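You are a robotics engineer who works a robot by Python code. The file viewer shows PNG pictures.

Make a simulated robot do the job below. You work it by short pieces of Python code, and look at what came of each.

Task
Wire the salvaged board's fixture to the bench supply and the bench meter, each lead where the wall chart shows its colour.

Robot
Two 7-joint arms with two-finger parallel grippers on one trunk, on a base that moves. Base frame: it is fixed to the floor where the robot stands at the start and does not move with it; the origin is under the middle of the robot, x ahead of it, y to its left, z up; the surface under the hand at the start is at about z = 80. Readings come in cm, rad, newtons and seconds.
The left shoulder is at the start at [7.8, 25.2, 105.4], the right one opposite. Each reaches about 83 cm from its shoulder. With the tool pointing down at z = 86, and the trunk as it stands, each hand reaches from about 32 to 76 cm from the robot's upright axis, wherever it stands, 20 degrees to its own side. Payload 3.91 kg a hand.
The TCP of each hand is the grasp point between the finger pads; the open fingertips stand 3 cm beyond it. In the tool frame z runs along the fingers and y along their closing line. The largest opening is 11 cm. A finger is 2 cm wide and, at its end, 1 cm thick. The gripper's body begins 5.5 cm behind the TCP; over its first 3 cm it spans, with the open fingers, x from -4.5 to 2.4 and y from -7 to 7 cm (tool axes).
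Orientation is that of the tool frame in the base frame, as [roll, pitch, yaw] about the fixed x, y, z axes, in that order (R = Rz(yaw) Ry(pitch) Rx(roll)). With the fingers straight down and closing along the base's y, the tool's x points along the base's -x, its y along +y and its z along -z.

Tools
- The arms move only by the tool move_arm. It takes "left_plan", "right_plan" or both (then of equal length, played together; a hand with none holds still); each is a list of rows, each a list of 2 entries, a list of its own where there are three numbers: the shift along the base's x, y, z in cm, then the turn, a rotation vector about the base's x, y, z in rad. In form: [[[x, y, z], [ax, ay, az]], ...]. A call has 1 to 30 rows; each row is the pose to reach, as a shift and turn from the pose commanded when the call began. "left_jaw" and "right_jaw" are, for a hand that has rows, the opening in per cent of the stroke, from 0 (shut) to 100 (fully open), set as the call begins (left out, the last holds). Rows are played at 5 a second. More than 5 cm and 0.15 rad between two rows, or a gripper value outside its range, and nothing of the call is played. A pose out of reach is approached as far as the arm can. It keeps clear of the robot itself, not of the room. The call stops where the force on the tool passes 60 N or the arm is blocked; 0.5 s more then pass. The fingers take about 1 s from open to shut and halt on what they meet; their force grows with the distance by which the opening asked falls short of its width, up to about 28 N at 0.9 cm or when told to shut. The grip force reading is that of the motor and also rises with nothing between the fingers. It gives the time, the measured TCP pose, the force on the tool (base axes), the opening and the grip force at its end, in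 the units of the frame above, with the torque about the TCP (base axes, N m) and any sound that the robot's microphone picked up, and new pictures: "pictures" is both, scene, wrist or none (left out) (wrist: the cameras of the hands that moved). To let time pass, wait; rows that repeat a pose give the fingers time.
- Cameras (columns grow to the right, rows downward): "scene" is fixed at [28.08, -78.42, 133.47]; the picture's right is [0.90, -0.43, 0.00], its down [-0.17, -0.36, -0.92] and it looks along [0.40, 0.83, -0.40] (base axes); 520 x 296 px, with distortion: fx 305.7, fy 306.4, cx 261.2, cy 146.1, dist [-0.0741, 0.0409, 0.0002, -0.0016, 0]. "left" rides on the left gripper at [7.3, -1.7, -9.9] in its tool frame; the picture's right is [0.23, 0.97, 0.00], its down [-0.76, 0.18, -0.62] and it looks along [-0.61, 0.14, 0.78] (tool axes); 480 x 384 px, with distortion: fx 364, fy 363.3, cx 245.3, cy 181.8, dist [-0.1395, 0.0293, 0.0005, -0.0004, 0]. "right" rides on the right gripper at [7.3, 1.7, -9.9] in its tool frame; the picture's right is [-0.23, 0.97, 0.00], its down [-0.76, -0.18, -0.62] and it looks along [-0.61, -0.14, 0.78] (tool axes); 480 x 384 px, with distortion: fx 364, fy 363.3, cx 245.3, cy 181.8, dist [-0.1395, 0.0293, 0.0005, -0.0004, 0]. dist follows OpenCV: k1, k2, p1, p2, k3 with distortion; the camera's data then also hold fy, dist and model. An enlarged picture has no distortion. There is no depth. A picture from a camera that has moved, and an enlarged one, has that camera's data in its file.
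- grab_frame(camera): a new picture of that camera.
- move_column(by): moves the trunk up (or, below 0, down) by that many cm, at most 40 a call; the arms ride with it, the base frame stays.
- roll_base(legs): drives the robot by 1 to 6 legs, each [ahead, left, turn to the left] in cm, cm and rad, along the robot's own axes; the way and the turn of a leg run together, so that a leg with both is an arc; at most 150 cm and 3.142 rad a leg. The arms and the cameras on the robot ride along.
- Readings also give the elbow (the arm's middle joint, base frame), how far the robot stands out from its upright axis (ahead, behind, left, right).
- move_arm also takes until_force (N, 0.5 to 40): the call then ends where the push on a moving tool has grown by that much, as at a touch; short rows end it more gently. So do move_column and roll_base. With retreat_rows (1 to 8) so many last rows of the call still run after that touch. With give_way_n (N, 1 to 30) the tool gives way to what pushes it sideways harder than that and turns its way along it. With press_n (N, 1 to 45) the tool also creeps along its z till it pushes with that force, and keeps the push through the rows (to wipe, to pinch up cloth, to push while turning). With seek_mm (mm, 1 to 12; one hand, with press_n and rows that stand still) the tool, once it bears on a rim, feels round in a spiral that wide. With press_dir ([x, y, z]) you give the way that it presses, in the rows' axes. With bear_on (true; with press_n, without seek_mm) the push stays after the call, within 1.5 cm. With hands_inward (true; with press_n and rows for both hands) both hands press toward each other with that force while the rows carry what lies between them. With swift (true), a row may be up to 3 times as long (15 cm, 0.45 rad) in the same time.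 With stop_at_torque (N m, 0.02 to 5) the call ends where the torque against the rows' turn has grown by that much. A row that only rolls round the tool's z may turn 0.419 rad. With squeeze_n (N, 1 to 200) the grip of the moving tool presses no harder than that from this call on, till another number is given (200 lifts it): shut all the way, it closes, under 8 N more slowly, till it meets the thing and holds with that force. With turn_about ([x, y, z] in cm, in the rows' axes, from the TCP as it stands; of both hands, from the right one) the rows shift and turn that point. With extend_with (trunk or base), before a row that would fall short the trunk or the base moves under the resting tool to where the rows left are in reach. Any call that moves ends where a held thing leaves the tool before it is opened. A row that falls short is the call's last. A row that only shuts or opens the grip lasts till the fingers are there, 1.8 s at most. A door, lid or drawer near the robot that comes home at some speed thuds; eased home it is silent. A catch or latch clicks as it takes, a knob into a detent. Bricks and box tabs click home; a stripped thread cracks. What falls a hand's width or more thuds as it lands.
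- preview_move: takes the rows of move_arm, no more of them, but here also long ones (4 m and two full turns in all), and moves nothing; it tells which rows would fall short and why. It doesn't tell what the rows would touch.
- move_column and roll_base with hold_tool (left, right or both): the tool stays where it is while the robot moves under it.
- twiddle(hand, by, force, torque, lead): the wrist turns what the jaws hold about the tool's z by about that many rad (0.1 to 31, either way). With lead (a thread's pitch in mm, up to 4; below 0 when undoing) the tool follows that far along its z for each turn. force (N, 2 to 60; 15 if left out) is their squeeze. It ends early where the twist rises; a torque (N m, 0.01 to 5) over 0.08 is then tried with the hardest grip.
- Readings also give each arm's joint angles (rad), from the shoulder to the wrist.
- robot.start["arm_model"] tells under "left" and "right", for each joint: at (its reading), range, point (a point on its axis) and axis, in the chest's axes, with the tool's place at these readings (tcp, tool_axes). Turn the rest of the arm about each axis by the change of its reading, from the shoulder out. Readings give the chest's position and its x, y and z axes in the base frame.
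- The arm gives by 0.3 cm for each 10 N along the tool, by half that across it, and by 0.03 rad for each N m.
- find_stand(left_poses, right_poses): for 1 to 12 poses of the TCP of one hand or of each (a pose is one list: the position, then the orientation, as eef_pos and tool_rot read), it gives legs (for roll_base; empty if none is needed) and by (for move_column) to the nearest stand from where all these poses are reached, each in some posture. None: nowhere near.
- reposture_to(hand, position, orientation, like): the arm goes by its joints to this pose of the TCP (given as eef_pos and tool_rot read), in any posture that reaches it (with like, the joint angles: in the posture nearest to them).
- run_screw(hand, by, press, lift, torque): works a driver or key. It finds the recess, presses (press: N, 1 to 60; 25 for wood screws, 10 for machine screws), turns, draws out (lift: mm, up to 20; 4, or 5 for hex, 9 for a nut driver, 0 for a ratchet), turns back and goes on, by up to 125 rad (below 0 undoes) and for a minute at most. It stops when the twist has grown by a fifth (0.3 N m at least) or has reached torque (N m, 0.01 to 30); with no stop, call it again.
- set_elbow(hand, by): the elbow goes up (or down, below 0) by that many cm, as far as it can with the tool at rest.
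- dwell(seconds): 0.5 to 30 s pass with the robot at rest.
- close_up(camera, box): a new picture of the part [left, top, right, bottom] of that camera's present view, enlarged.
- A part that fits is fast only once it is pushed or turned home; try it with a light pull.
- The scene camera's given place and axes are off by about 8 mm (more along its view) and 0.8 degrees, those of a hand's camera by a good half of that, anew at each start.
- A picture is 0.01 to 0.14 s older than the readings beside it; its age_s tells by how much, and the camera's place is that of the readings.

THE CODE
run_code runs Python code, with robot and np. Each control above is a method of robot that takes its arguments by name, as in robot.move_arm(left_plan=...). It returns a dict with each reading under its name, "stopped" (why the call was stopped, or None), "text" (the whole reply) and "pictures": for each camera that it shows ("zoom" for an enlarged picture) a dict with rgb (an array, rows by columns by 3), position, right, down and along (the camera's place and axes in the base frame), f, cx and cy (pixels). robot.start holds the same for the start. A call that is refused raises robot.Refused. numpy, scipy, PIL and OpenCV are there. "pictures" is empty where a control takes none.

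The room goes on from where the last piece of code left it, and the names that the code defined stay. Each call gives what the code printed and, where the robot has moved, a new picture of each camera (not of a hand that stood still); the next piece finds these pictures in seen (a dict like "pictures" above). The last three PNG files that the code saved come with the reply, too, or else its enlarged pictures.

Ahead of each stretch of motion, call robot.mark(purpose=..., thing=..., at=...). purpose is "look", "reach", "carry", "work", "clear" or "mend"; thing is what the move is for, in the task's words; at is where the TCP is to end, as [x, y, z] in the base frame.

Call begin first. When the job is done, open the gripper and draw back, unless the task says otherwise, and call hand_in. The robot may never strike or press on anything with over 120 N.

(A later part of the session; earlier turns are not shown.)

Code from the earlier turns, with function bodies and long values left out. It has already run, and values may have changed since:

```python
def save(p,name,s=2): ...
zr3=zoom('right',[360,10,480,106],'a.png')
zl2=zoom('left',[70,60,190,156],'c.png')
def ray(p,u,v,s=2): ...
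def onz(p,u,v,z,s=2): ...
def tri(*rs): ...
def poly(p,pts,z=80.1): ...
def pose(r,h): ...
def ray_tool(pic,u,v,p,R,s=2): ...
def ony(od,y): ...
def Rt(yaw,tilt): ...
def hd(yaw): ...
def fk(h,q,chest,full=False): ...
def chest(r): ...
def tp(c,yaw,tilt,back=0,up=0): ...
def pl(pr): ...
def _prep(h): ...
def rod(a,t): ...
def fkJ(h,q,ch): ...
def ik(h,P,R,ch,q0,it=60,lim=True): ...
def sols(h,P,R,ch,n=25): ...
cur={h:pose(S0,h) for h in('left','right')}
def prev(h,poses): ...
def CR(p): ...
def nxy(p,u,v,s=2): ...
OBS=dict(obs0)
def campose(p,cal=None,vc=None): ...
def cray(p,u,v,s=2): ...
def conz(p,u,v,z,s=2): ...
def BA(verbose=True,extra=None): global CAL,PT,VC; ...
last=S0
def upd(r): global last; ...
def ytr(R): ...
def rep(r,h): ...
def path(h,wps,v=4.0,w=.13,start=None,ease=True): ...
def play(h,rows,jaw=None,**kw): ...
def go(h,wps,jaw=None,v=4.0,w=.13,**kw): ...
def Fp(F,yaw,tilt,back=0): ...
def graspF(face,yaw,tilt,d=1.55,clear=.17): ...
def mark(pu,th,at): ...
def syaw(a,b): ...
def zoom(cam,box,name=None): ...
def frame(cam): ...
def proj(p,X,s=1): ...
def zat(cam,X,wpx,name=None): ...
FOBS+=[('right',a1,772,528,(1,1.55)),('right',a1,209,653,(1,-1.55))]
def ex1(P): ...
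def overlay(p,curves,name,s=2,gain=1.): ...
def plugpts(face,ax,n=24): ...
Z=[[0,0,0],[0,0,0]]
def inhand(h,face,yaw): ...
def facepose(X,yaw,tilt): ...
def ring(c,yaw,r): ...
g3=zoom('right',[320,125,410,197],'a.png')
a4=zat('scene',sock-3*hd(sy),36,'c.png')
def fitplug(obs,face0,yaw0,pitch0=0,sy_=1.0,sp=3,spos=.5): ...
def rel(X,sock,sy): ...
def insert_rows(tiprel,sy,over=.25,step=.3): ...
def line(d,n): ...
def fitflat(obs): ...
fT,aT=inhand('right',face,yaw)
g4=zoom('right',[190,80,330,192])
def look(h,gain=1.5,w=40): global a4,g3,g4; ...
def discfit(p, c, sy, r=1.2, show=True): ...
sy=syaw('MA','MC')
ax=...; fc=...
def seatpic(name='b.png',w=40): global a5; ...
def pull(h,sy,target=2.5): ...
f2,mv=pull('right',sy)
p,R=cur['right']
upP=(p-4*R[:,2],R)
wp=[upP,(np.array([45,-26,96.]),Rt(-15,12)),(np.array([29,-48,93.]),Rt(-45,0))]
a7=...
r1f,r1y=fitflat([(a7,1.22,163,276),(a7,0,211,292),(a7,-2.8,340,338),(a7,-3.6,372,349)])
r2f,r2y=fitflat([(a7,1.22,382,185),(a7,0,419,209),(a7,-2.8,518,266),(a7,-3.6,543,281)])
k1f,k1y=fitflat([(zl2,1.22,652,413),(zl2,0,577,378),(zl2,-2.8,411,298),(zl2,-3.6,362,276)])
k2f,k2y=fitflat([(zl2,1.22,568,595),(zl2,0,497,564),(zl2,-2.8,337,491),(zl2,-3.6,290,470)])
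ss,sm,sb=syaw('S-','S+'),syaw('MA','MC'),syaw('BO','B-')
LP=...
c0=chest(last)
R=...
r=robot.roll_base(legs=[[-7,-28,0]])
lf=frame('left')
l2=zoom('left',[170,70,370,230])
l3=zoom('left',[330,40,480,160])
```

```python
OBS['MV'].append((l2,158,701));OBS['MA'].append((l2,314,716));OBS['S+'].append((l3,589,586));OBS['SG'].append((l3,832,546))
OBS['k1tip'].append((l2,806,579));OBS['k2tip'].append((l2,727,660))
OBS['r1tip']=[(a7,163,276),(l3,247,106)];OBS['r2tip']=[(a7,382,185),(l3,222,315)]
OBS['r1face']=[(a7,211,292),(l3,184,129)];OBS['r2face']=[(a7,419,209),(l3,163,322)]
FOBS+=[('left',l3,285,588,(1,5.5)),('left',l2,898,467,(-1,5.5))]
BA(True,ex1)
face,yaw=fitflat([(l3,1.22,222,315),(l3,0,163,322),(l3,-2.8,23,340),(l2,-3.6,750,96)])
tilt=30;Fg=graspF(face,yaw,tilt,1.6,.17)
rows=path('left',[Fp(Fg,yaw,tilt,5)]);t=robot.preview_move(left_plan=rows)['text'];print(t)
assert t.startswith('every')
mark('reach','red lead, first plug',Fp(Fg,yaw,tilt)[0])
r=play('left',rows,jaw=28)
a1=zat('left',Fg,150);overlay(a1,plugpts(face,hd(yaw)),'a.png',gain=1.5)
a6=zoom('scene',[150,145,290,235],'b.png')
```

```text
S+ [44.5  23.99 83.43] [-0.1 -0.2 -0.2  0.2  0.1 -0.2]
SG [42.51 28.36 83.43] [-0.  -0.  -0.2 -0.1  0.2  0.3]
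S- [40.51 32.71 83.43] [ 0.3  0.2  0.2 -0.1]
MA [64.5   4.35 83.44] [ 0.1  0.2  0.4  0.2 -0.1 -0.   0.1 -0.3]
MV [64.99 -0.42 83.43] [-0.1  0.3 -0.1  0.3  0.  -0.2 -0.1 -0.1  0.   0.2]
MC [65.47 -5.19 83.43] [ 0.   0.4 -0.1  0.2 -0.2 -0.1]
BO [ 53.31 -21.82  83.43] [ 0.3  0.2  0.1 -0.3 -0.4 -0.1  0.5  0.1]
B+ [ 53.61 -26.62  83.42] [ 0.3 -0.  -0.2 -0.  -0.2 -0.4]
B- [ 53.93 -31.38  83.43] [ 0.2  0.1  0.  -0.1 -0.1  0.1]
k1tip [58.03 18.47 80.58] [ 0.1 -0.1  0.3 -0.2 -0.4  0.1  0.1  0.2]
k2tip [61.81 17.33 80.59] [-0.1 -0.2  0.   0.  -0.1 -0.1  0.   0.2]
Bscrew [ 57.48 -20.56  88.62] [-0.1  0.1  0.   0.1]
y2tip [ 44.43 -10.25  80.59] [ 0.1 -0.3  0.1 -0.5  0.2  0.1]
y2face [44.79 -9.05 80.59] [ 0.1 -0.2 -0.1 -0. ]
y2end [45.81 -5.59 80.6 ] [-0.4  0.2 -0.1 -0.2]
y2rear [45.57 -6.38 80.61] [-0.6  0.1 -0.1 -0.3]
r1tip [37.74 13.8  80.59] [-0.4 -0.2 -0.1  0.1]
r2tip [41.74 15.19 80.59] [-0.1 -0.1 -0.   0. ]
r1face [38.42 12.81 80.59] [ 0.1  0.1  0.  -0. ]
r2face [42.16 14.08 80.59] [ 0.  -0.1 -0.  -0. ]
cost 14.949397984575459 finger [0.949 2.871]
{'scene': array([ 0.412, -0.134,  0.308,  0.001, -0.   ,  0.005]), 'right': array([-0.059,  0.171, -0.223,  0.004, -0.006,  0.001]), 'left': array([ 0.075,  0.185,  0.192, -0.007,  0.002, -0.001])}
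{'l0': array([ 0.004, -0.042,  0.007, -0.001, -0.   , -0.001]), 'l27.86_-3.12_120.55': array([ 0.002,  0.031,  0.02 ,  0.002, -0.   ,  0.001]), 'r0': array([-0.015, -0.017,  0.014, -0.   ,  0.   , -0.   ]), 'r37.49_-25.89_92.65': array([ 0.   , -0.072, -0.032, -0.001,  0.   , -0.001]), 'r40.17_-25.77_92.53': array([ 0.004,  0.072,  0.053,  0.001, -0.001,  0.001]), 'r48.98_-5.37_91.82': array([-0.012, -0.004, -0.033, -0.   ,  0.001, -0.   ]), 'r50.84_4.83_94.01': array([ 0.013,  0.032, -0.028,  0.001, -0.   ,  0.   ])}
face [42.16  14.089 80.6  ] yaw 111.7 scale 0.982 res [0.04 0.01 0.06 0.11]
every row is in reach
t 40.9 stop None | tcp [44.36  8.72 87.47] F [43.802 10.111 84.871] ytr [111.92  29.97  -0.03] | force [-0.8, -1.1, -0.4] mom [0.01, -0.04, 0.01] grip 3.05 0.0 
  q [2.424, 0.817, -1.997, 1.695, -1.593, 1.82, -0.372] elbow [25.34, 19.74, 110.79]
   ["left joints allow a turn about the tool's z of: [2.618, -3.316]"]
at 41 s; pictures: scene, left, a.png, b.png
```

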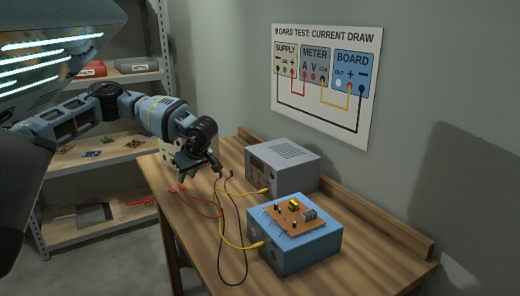

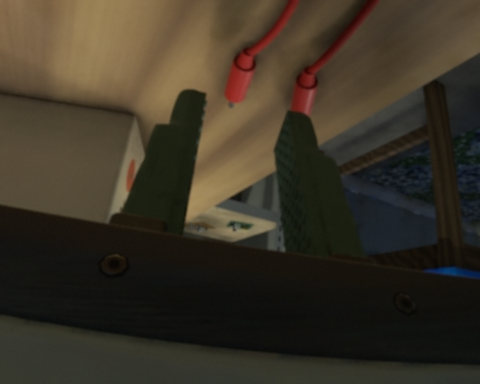

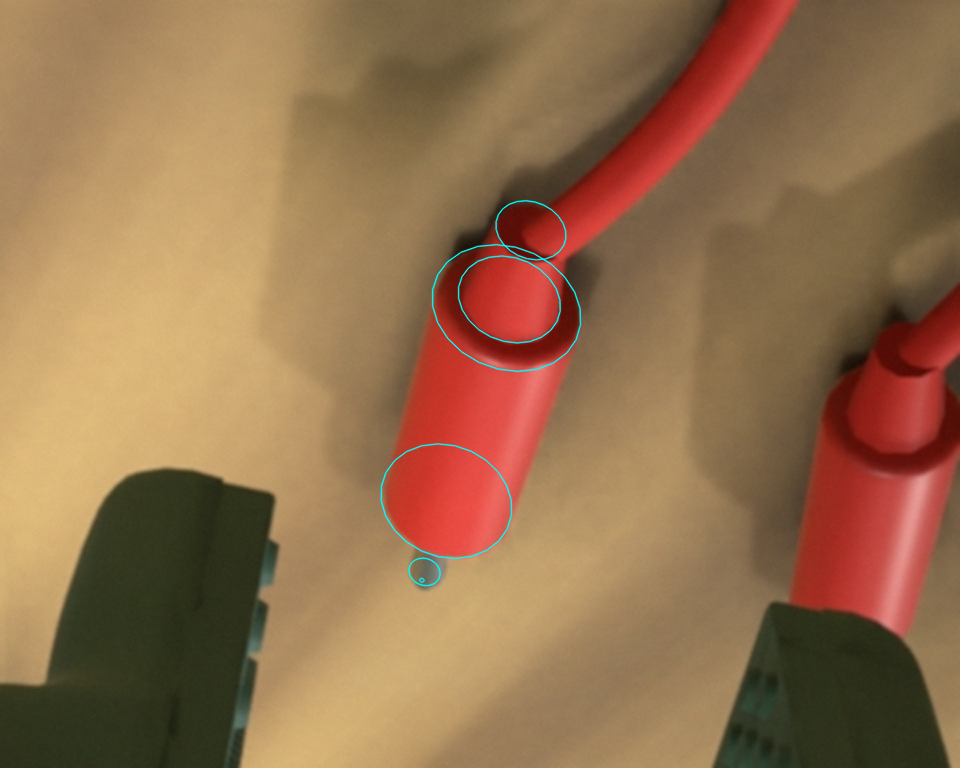

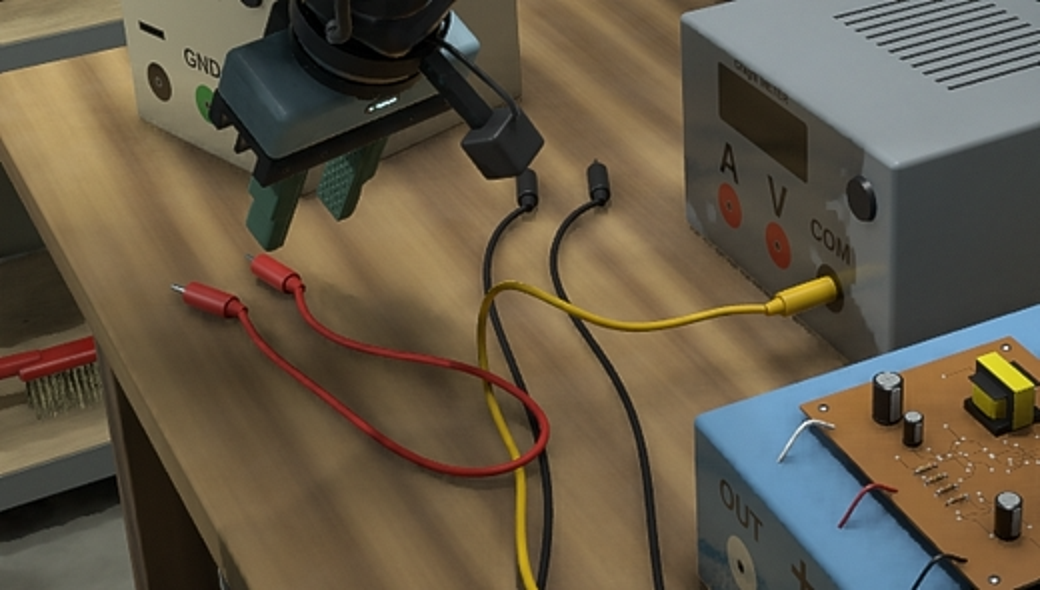

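```python
OBS['r2tip'].append((a1,426,574));OBS['r2face'].append((a1,447,501))
FOBS+=[('left',a1,275,494,(1,-1.54)),('left',a1,769,602,(1,1.54))]
def grip(h,face,yaw,tilt,Fg,via=[]):
    global fT,aT
    r=go(h,via+[Fp(Fg,yaw,tilt)],v=2.0)
    assert abs(r[h+'_force'][2])<5 and r['stopped'] is None
    r=play(h,[Z],jaw=0);assert 1.0<r[h+'_grip_width']<1.2
    fT,aT=inhand(h,face,yaw);print(fT,aT)
grip('left',face,yaw,tilt,Fg)
gg=zoom('left',[160,75,300,187])
sy=syaw('S-','S+');sock=PT['S+'].copy();print(sy,sock)
rows=path('left',[facepose([41.8,16,83.6],100,tilt),facepose([41,20.5,84],55,tilt),facepose(sock-2.6*hd(sy),sy,tilt+.2)],v=3)
t=robot.preview_move(left_plan=rows)['text'];print(t);assert t.startswith('every')
mark('carry','red lead, first plug to SUPPLY +',facepose(sock,sy,tilt)[0])
r=play('left',rows)
look('left',w=34)
```

```text
t 42.3 stop None | tcp [43.16 11.19 83.32] F [42.607 12.591 80.726] ytr [111.32  30.14   0.13] | force [-0.5, 0.0, -0.5] mom [0.02, 0.0, 0.0] grip 3.05 0.1 
  q [2.361, 0.881, -2.03, 1.724, -1.674, 1.749, -0.387] elbow [24.08, 21.64, 108.7]
   ["left joints allow a turn about the tool's z of: [2.618, -3.316]"]
t 42.9 stop None | tcp [43.16 11.19 83.31] F [42.607 12.591 80.716] ytr [111.32  30.14   0.13] | force [-0.1, 0.6, -0.3] mom [-0.02, 0.01, 0.01] grip 1.1 28.3 
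  q [2.361, 0.881, -2.03, 1.726, -1.674, 1.749, -0.387] elbow [24.08, 21.64, 108.7]
   ["left joints allow a turn about the tool's z of: [2.618, -3.316]"]
[-1.29   0.     3.882] [-0.865  0.     0.502]
24.586668856927812 [44.496 23.993 83.427]
every row is in reach
t 46.1 stop None | tcp [39.46 21.7  86.03] F [40.835 22.327 83.439] ytr [24.71 30.25 -0.13] | force [-0.5, -0.9, 0.3] mom [0.03, -0.03, 0.01] grip 1.1 28.3 
  q [2.524, 1.609, -2.033, 2.136, -2.08, 1.222, -2.08] elbow [2.49, 30.89, 104.36]
   ["left joints allow a turn about the tool's z of: [0.873, -5.061]"]
g4 [[636.0, 156.0], [604.0, 237.0], [516.0, 461.0], [485.0, 538.0]]
a4 [[258.0, 403.0], [317.0, 378.0], [519.0, 292.0], [605.0, 255.0], [691.0, 212.0]]
g3 [[186.0, 320.0], [472.0, 375.0], [737.0, 426.0]]
at 46 s; pictures: scene, left, a.png, b.png, c.png
```

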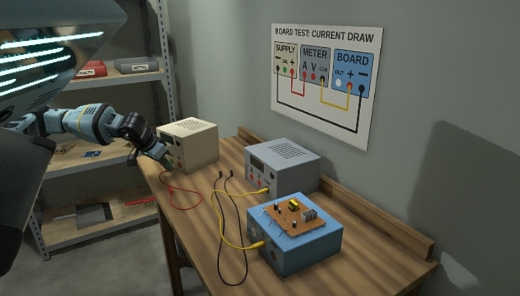

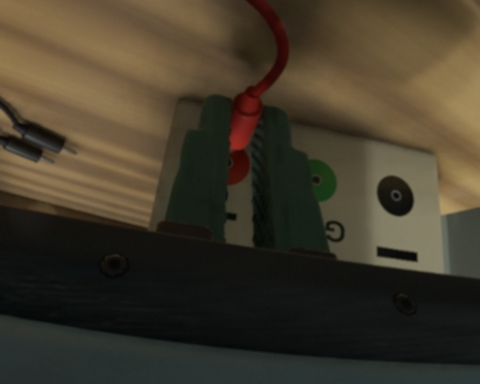

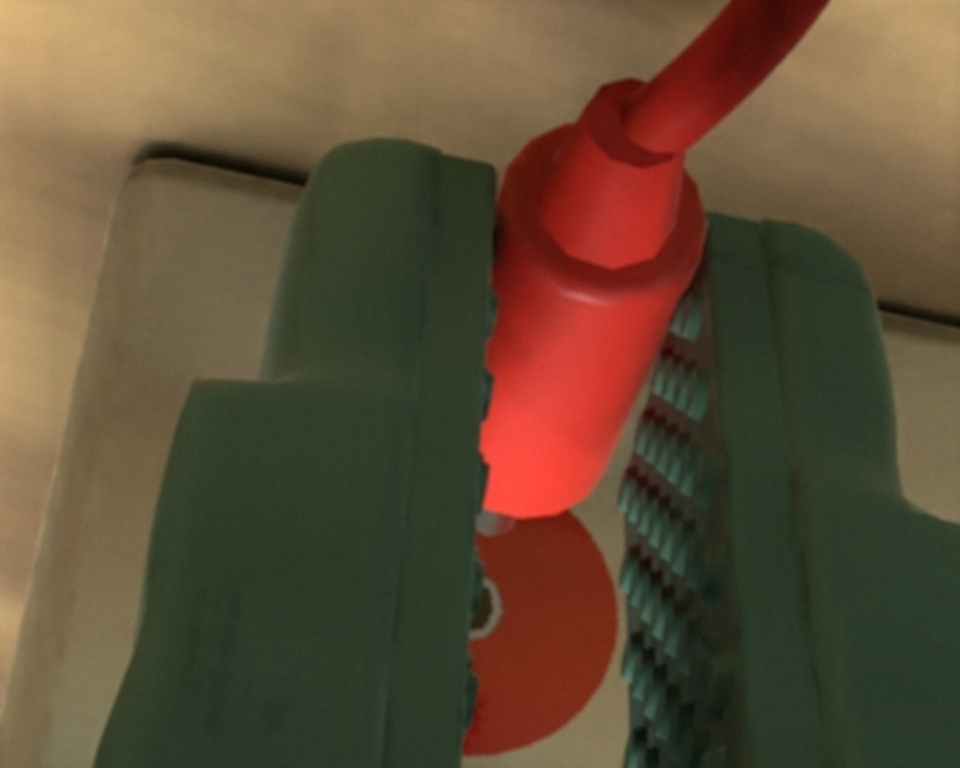

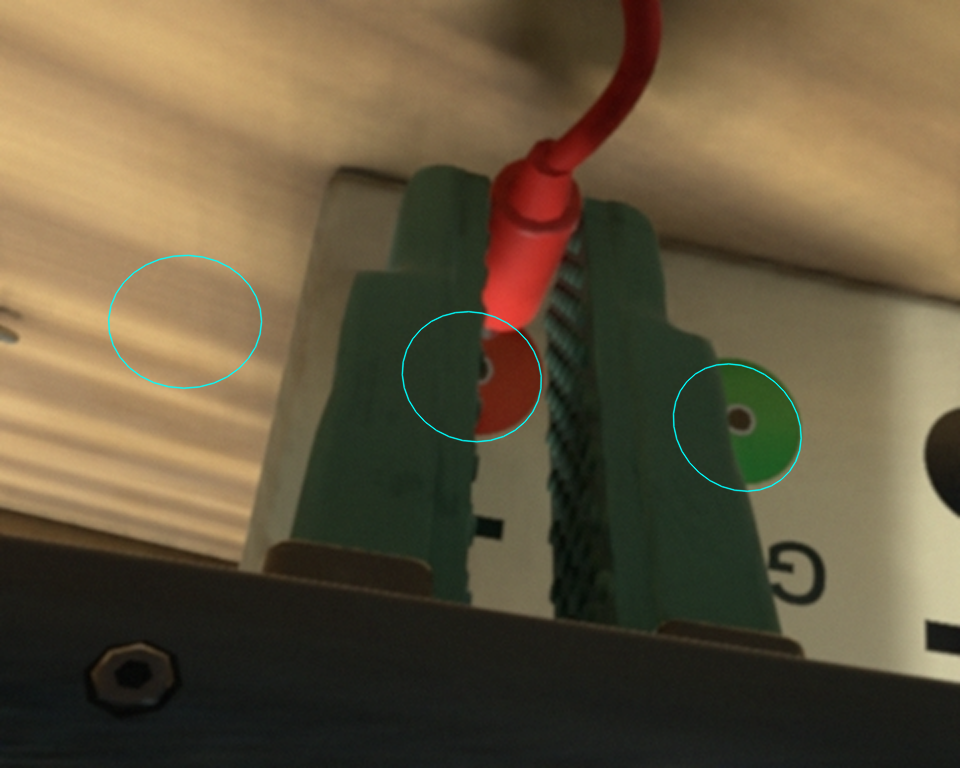

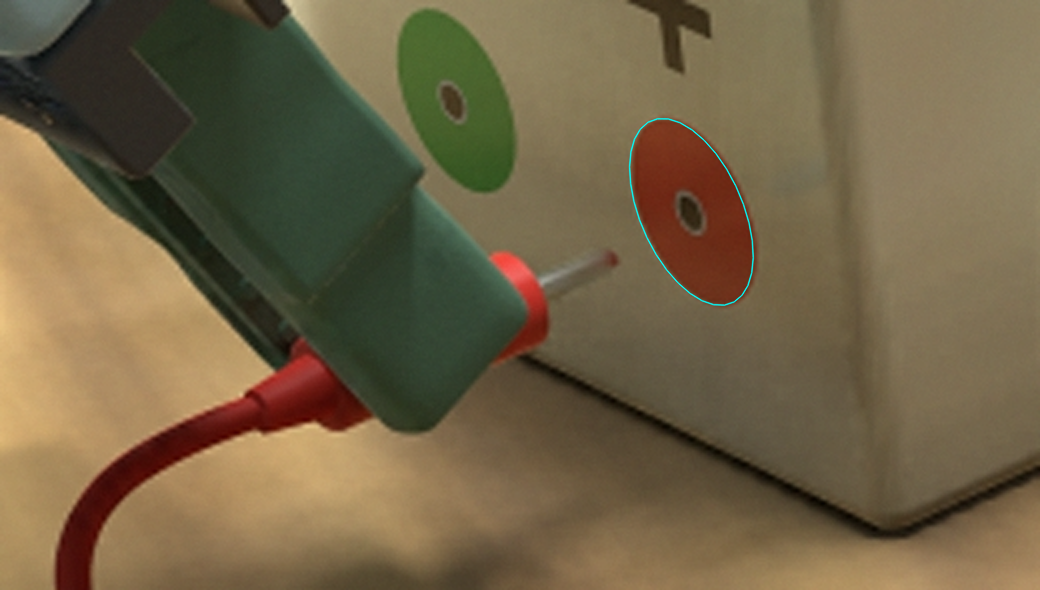

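```python
g6=zoom('left',[300,130,450,250]);overlay(g6,[],'a.png')
OBS['SG']+=[(g3,739,419),(a4,452,102)];OBS['S+']+=[(a4,690,213),(g4,465,604)]
def solve(key,sy_,obs,h='left',**kw):
    global sock,sy,fc,ax,tip
    BA(False,ex1)
    sock=PT[key].copy();sy=syaw(*sy_);p,R=cur[h];print(sock,sy)
    fc,ax=fitplug(obs,p+R@fT,ytr(R)[0],**kw);tip=rel(fc+1.4*ax,sock,sy)
    print('face',rel(fc,sock,sy),'tip',tip)
    overlay(g4,plugpts(fc,ax)+[ring(sock,sy,.3),ring(sock,sy,1.2)],'b.png',gain=1.5)
    overlay(a4,plugpts(fc,ax)+[ring(sock,sy,.3),ring(sock,sy,1.2)],'c.png',gain=1.5)
solve('S+',('S-','S+'),[(g4,-3.6,632,122),(a4,-3.6,256,412),(g4,-2.8,608,205),(g4,0,521,440),(a4,0,518,299),(a4,1.22,607,260),(g4,1.22,490,516)])
print(proj(g6,[PT['SG'],PT['S-']],2))
```

```text
cost 18.491822743189825 finger [0.948 2.853]
{'scene': array([ 0.47 , -0.158,  0.266,  0.001, -0.001,  0.005]), 'right': array([-0.063,  0.177, -0.216,  0.004, -0.006,  0.001]), 'left': array([ 0.082,  0.207,  0.158, -0.007,  0.002, -0.   ])}
{'l0': array([-0.002, -0.031,  0.003, -0.001, -0.   , -0.001]), 'l27.86_-3.12_120.55': array([-0.002,  0.032,  0.011,  0.001, -0.   ,  0.001]), 'l29.80_15.38_90.72': array([ 0.011, -0.008,  0.056,  0.001, -0.001, -0.   ]), 'l49.97_-1.09_92.27': array([ 0.008, -0.006, -0.014, -0.   , -0.   , -0.   ]), 'r0': array([-0.013, -0.018,  0.016, -0.   ,  0.   , -0.   ]), 'r37.49_-25.89_92.65': array([-0.004, -0.074, -0.04 , -0.001,  0.001, -0.001]), 'r40.17_-25.77_92.53': array([ 0.003,  0.071,  0.042,  0.001, -0.001,  0.001]), 'r48.98_-5.37_91.82': array([-0.019, -0.001, -0.044, -0.   ,  0.001,  0.   ]), 'r50.84_4.83_94.01': array([ 0.014,  0.034, -0.031,  0.001, -0.   ,  0.   ])}
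[44.474 24.036 83.395] 24.58154635276644
plug [42.215 22.953 83.26  25.123  0.486] res [ 1.2  0.1  1.  -0.1 -1.   0.2 -0.5 -0.9  0.1 -0.5 -1.2 -0.   0.1  0.2 -0.1 -0.  -0.1  0.4  0.2]
face [-2.504 -0.045 -0.135] tip [-1.105 -0.032 -0.123]
[[ 98.084 320.426]
 [597.276 417.67 ]]
at 46 s; pictures: a.png, b.png, c.png
```

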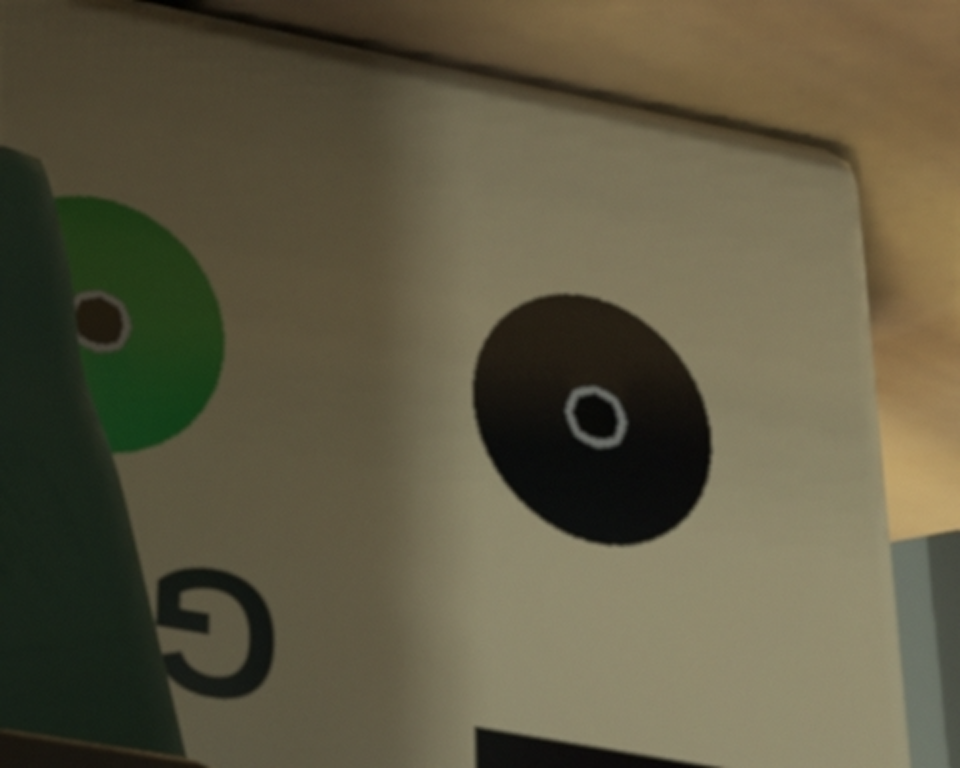

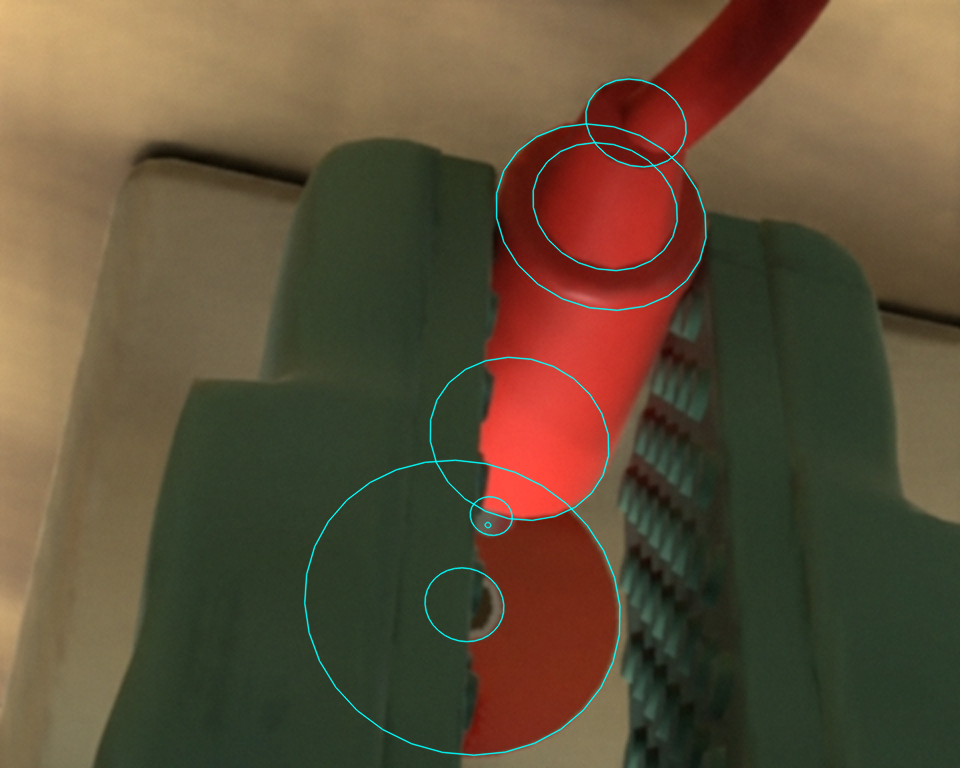

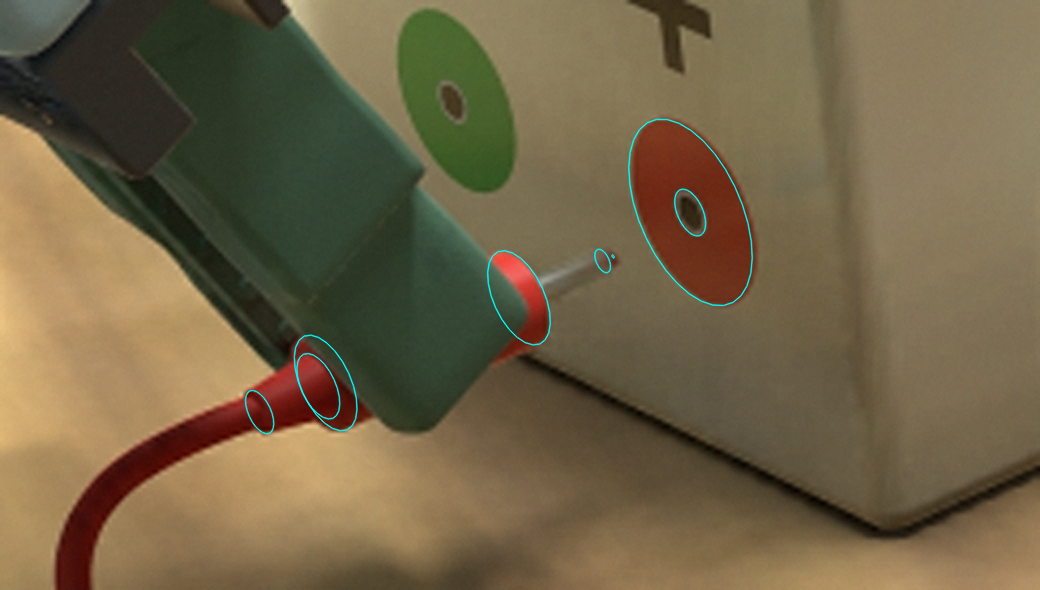

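```python
OBS['S-'].append((g6,596,417))
def push(h,what,tip):
    p0=cur[h][0].copy()
    mark('work',what,p0+(1.4-tip[0])*hd(sy))
    r=play(h,insert_rows(tip,sy,over=1.15,step=.33),until_force=20)
    print(rel(cur[h][0],p0,sy))
    ok=False
    if 'snap' in r['text']:
        f2,mv=pull(h,sy);ok=f2>1 and mv>-.2
    seatpic();return ok
ok=push('left','red plug into SUPPLY +',[-1.105,-.03,-.1]);print(ok)
a6=zoom('scene',[140,150,260,225],'a.png')
a7=zoom('scene',[148,170,198,200],'c.png')
```

```text
t 49.0 stop stopped in row 11 (left hand): the force on the tool changed by as much as was asked; the commanded pose now lies on the row's line, as far along as the tool got | tcp [41.86 22.85 86.21] F [43.194 23.448 83.59 ] ytr [24.63 29.16 -0.28] | force [-6.4, -3.3, 2.0] mom [-0.06, 0.14, 0.03] grip 1.1 27.9 
  q [2.499, 1.543, -2.011, 2.025, -2.023, 1.19, -2.131] elbow [4.96, 30.45, 105.19]
   ["left joints allow a turn about the tool's z of: [0.873, -5.061]", 'heard: snap', "stopped in row 11 (left hand): the force on the tool changed by as much as was asked; the commanded pose now lies on the row's line, as far along as the tool got"]
[2.661 0.047 0.18 ]
t 49.6 stop None | tcp [41.81 22.83 86.16] F [43.186 23.449 83.567] ytr [24.51 30.2  -0.18] | force [5.5, 0.6, -2.9] mom [-0.04, 0.0, -0.06] grip 1.1 27.5 
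  q [2.496, 1.553, -2.011, 2.044, -2.049, 1.185, -2.119] elbow [4.5, 30.49, 104.95]
   ["left joints allow a turn about the tool's z of: [0.873, -5.061]"]
pull 0.48 force 5.3 moved -0.01
True
at 50 s; pictures: scene, left, b.png, a.png, c.png
```

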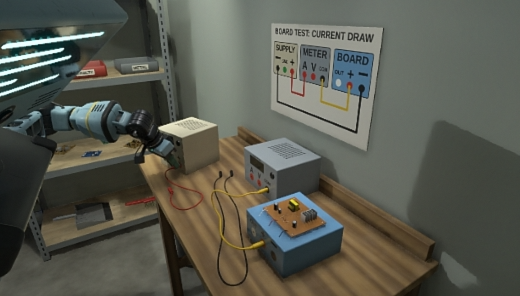

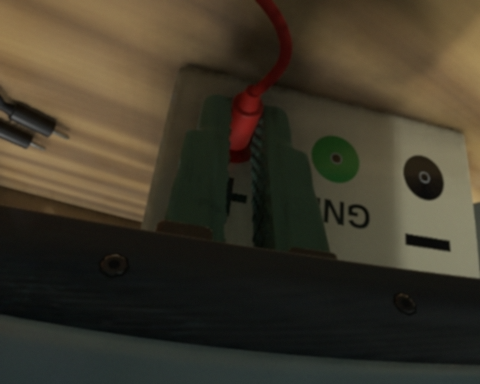

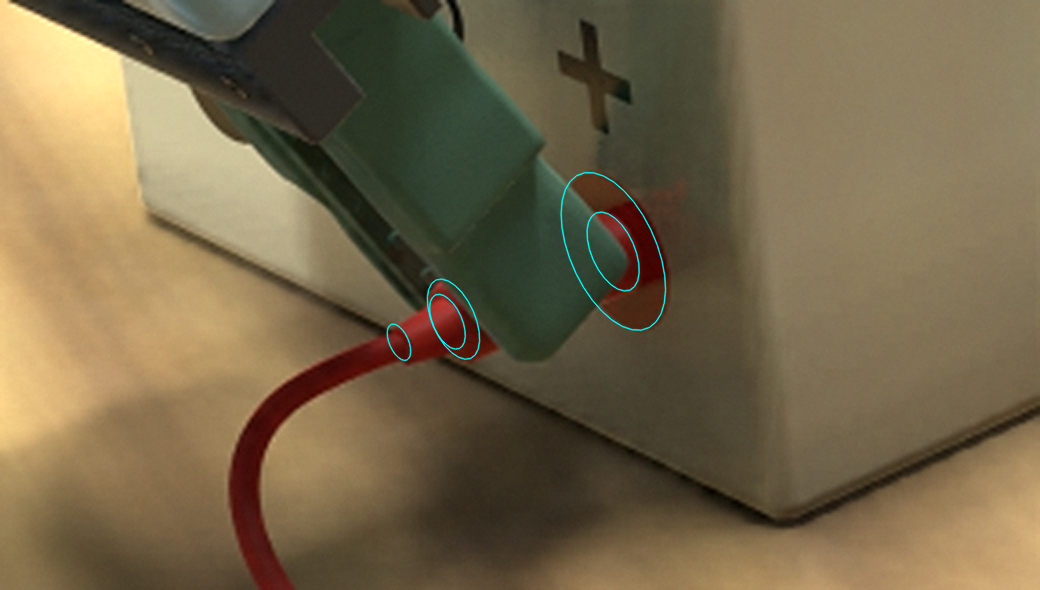

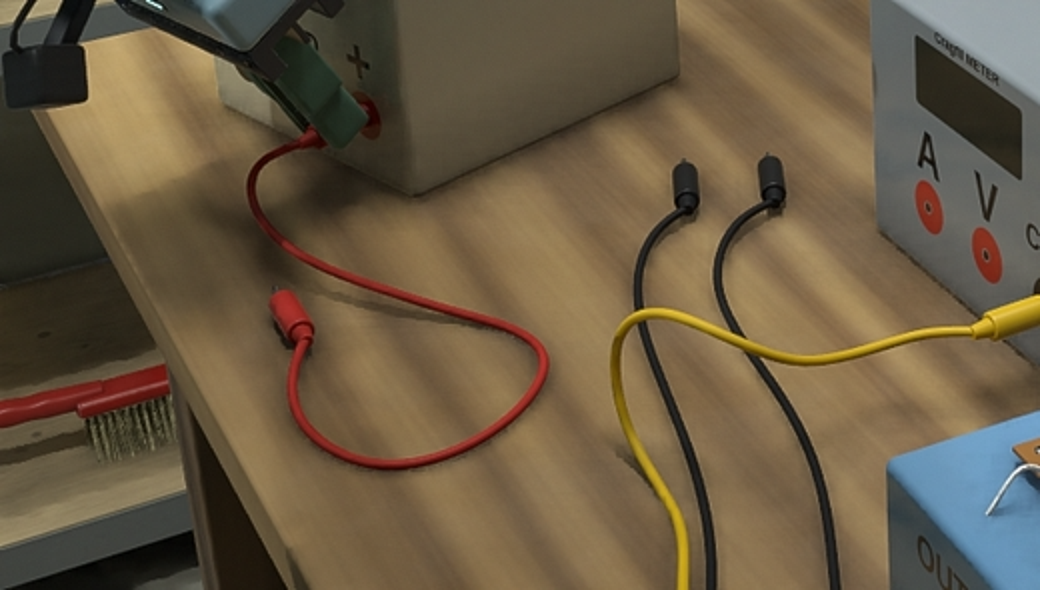

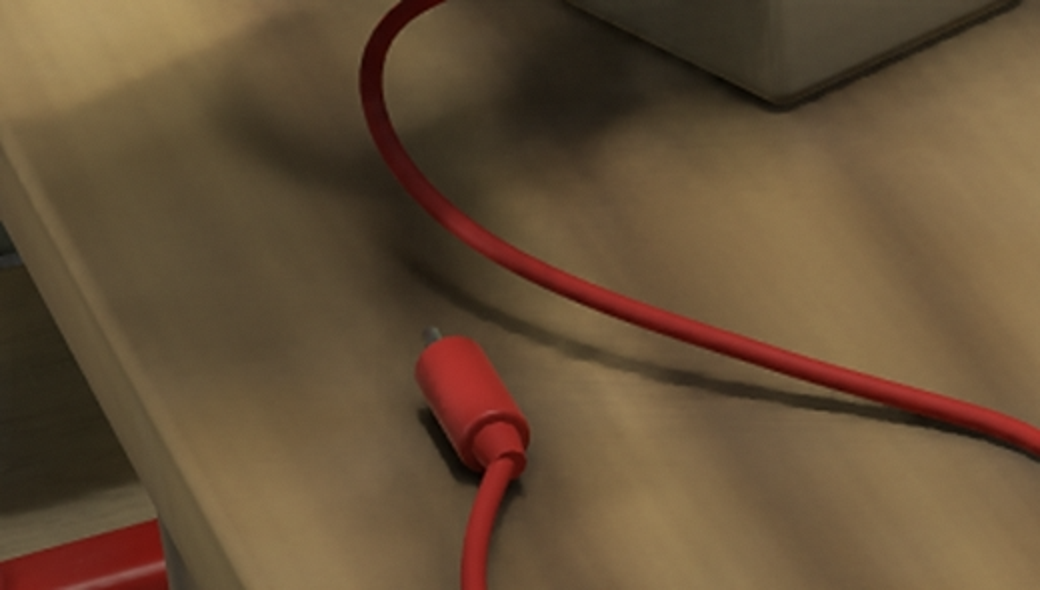

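```python
face,yaw=fitflat([(a7,1.22,432,335),(a7,0,449,369),(a7,-2.8,498,444),(a7,-3.6,511,463)])
p,R=cur['left'];upP=(p-3.5*R[:,2],R)
tilt=25;Fg=graspF(face,yaw,tilt,1.6,.17)
wp=[upP,Fp([39.3,16,87.3],58,26),Fp(Fg,yaw,tilt,5.5)]
t=robot.preview_move(left_plan=path('left',wp))['text'];print(t);assert t.startswith('every')
mark('clear','red plug in SUPPLY +',upP[0])
play('left',[Z],jaw=24)
mark('reach','red lead, second plug',Fp(Fg,yaw,tilt)[0])
r=go('left',wp)
a1=zat('left',Fg,200);overlay(a1,plugpts(face,hd(yaw)),'a.png',gain=1.5)
a6=zoom('scene',[140,150,260,225],'b.png')
```

```text
face [38.563 13.498 80.6  ] yaw 95.5 scale 0.996 res [0.03 0.05 0.04 0.06]
every row is in reach
t 50.6 stop None | tcp [41.75 22.83 86.21] F [43.124 23.454 83.617] ytr [24.57 30.19 -0.08] | force [0.1, -0.3, 0.4] mom [0.0, -0.01, -0.04] grip 2.67 0.0 
  q [2.494, 1.555, -2.009, 2.042, -2.051, 1.185, -2.117] elbow [4.5, 30.49, 104.95]
   ["left joints allow a turn about the tool's z of: [0.873, -5.061]"]
t 53.7 stop None | tcp [38.61  8.29 88.42] F [38.473  9.555 85.703] ytr [95.9  25.1   0.13] | force [0.2, -0.2, -0.5] mom [0.0, -0.04, 0.03] grip 2.67 0.1 
  q [2.431, 1.012, -1.918, 2.042, -1.679, 1.805, -0.48] elbow [20.61, 24.03, 110.16]
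   ["left joints allow a turn about the tool's z of: [2.443, -3.491]"]
at 54 s; pictures: scene, left, a.png, b.png
```

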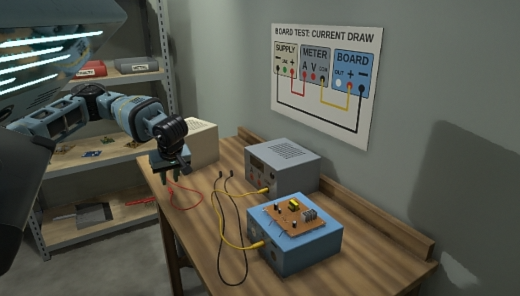

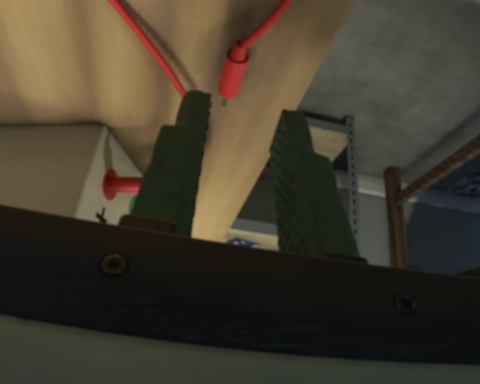

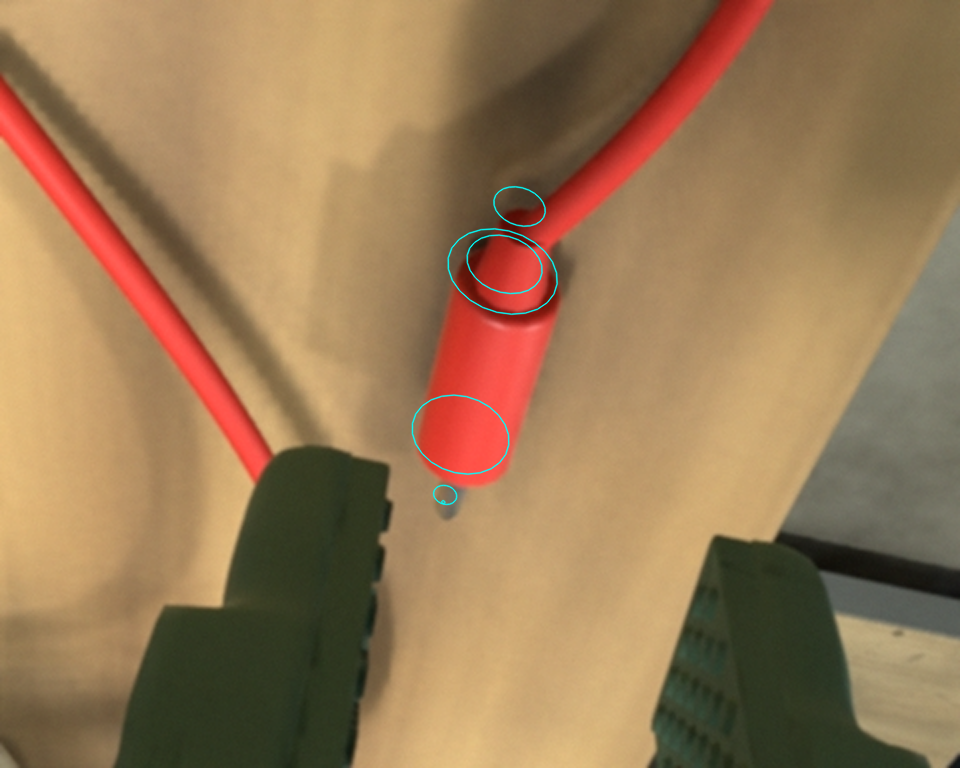

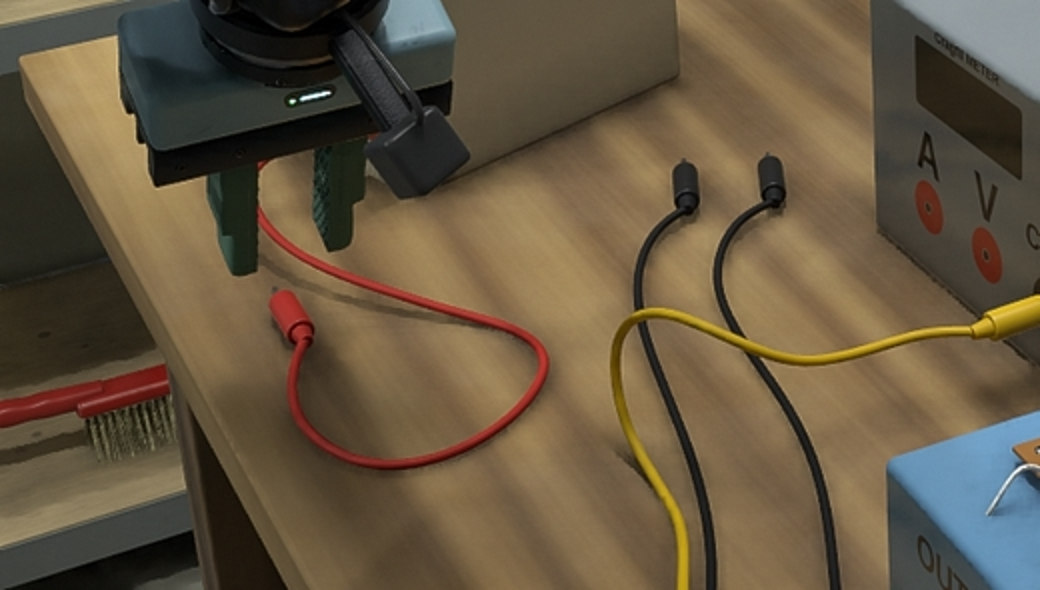

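```python
f_h,y_h=fitflat([(a1,1.22,447,509),(a1,0,465,449),(a1,-2.8,510,283),(a1,-3.6,525,228)])
def curve3(p1,pts1,p2,poly2):
    poly2=np.array(poly2,float);t=np.linspace(0,len(poly2)-1,400);Q=np.array([np.interp(t,np.arange(len(poly2)),poly2[:,i]) for i in(0,1)]).T
    R2=[cray(p2,*q) for q in Q];out=[]
    for a in pts1:
        o,d=cray(p1,*a);e=[abs((o2-o)@np.cross(d,d2))/np.linalg.norm(np.cross(d,d2)) for o2,d2 in R2];i=int(np.argmin(e));out.append((tri((o,d),R2[i])[0],round(e[i],2)))
    return out
face=(face+2*f_h)/3;yaw=(yaw+2*y_h)/3;Fg=graspF(face,yaw,tilt,1.65,.17)
for X,e in curve3(a1,[(265,470),(200,370),(130,270),(60,170),(0,90)],a7,[(372,60),(385,140),(420,190),(460,225),(540,272),(650,315),(760,355),(900,395),(1030,438)]): print(X,e,rel(X,Fg,yaw))
for z in (81,81.5,82,82.5): print(z,[rel(conz(a1,u,v,z),Fg,yaw)[:2].round(1).tolist() for u,v in [(265,470),(200,370),(130,270)]],[rel(conz(a7,u,v,z),Fg,yaw)[:2].round(1).tolist() for u,v in [(460,225),(540,272),(650,315),(760,355)]])
```

```text
face [38.446 13.745 80.6  ] yaw 95.1 scale 1.001 res [0.01 0.01 0.01 0.01]
[40.731 14.324 81.283] 0.01 [ 2.103 -2.297  0.69 ]
[41.708 13.116 81.105] 0.0 [ 0.811 -3.16   0.512]
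[42.635 12.114 80.901] 0.01 [-0.271 -3.991  0.308]
[43.454 11.157 80.774] 0.0 [-1.299 -4.72   0.181]
[44.087 10.437 80.726] 0.02 [-2.073 -5.285  0.133]
81 [[2.5, -2.3], [0.9, -3.2], [-0.4, -4.0]] [[5.5, -1.4], [3.2, -2.1], [0.7, -3.3], [-1.5, -4.5]]
81.5 [[1.8, -2.3], [0.4, -3.1], [-0.9, -3.9]] [[4.6, -1.2], [2.3, -1.9], [-0.1, -3.1], [-2.4, -4.3]]
82 [[1.2, -2.2], [-0.2, -3.0], [-1.4, -3.8]] [[3.7, -1.0], [1.4, -1.7], [-1.0, -2.9], [-3.2, -4.1]]
82.5 [[0.6, -2.2], [-0.8, -2.9], [-2.0, -3.7]] [[2.8, -0.8], [0.5, -1.5], [-1.8, -2.7], [-4.0, -3.9]]
at 54 s; pictures: none, as the robot has not moved
```

```python
grip('left',face,yaw,tilt,Fg)
sy=syaw('MA','MC');sock=PT['MA'].copy();print(sy,sock)
rows=path('left',[facepose([39.5,12,86],88,tilt),facepose([50,7,90],40,tilt),facepose(sock-2.6*hd(sy)+[0,0,.05],sy,tilt+.2)],v=3)
t=robot.preview_move(left_plan=rows)['text'];print(t);assert t.startswith('every')
mark('carry','red lead, second plug to METER A',facepose(sock,sy,tilt)[0])
r=play('left',rows)
look('left',w=34)
```

```text
t 55.2 stop None | tcp [38.89 10.79 83.19] F [38.804 12.046 80.467] ytr [94.79 24.81 -0.39] | force [0.3, 0.0, 0.3] mom [-0.05, -0.01, -0.01] grip 2.67 0.1 
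  q [2.335, 1.065, -1.962, 2.019, -1.81, 1.702, -0.532] elbow [19.48, 25.2, 108.01]
   ["left joints allow a turn about the tool's z of: [2.443, -3.491]"]
t 55.7 stop None | tcp [38.89 10.81 83.18] F [38.804 12.061 80.454] ytr [94.79 24.7  -0.4 ] | force [-0.1, 1.1, 0.3] mom [0.02, 0.02, -0.03] grip 1.06 27.5 
  q [2.335, 1.065, -1.962, 2.019, -1.81, 1.702, -0.532] elbow [19.48, 25.2, 108.01]
   ["left joints allow a turn about the tool's z of: [2.443, -3.491]"]
[-1.536  0.     3.545] [-0.909  0.     0.418]
5.867983059845589 [64.505  4.37  83.407]
every row is in reach
t 59.4 stop None | tcp [58.94  3.74 86.06] F [60.215  3.885 83.348] ytr [ 6.41 25.32  0.03] | force [0.4, -0.1, 0.0] mom [-0.03, 0.0, 0.0] grip 1.06 28.4 
  q [2.306, 0.819, -1.874, 1.532, -1.803, 1.1, -2.229] elbow [25.61, 19.85, 108.26]
   ["left joints allow a turn about the tool's z of: [0.698, -5.411]"]
g4 [[650.0, 148.0], [617.0, 241.0], [523.0, 500.0], [490.0, 589.0]]
a4 [[219.0, 389.0], [285.0, 368.0], [510.0, 297.0], [607.0, 267.0], [722.0, 241.0]]
g3 [[188.0, 343.0], [474.0, 397.0], [738.0, 447.0]]
at 59 s; pictures: scene, left, a.png, b.png, c.png
```

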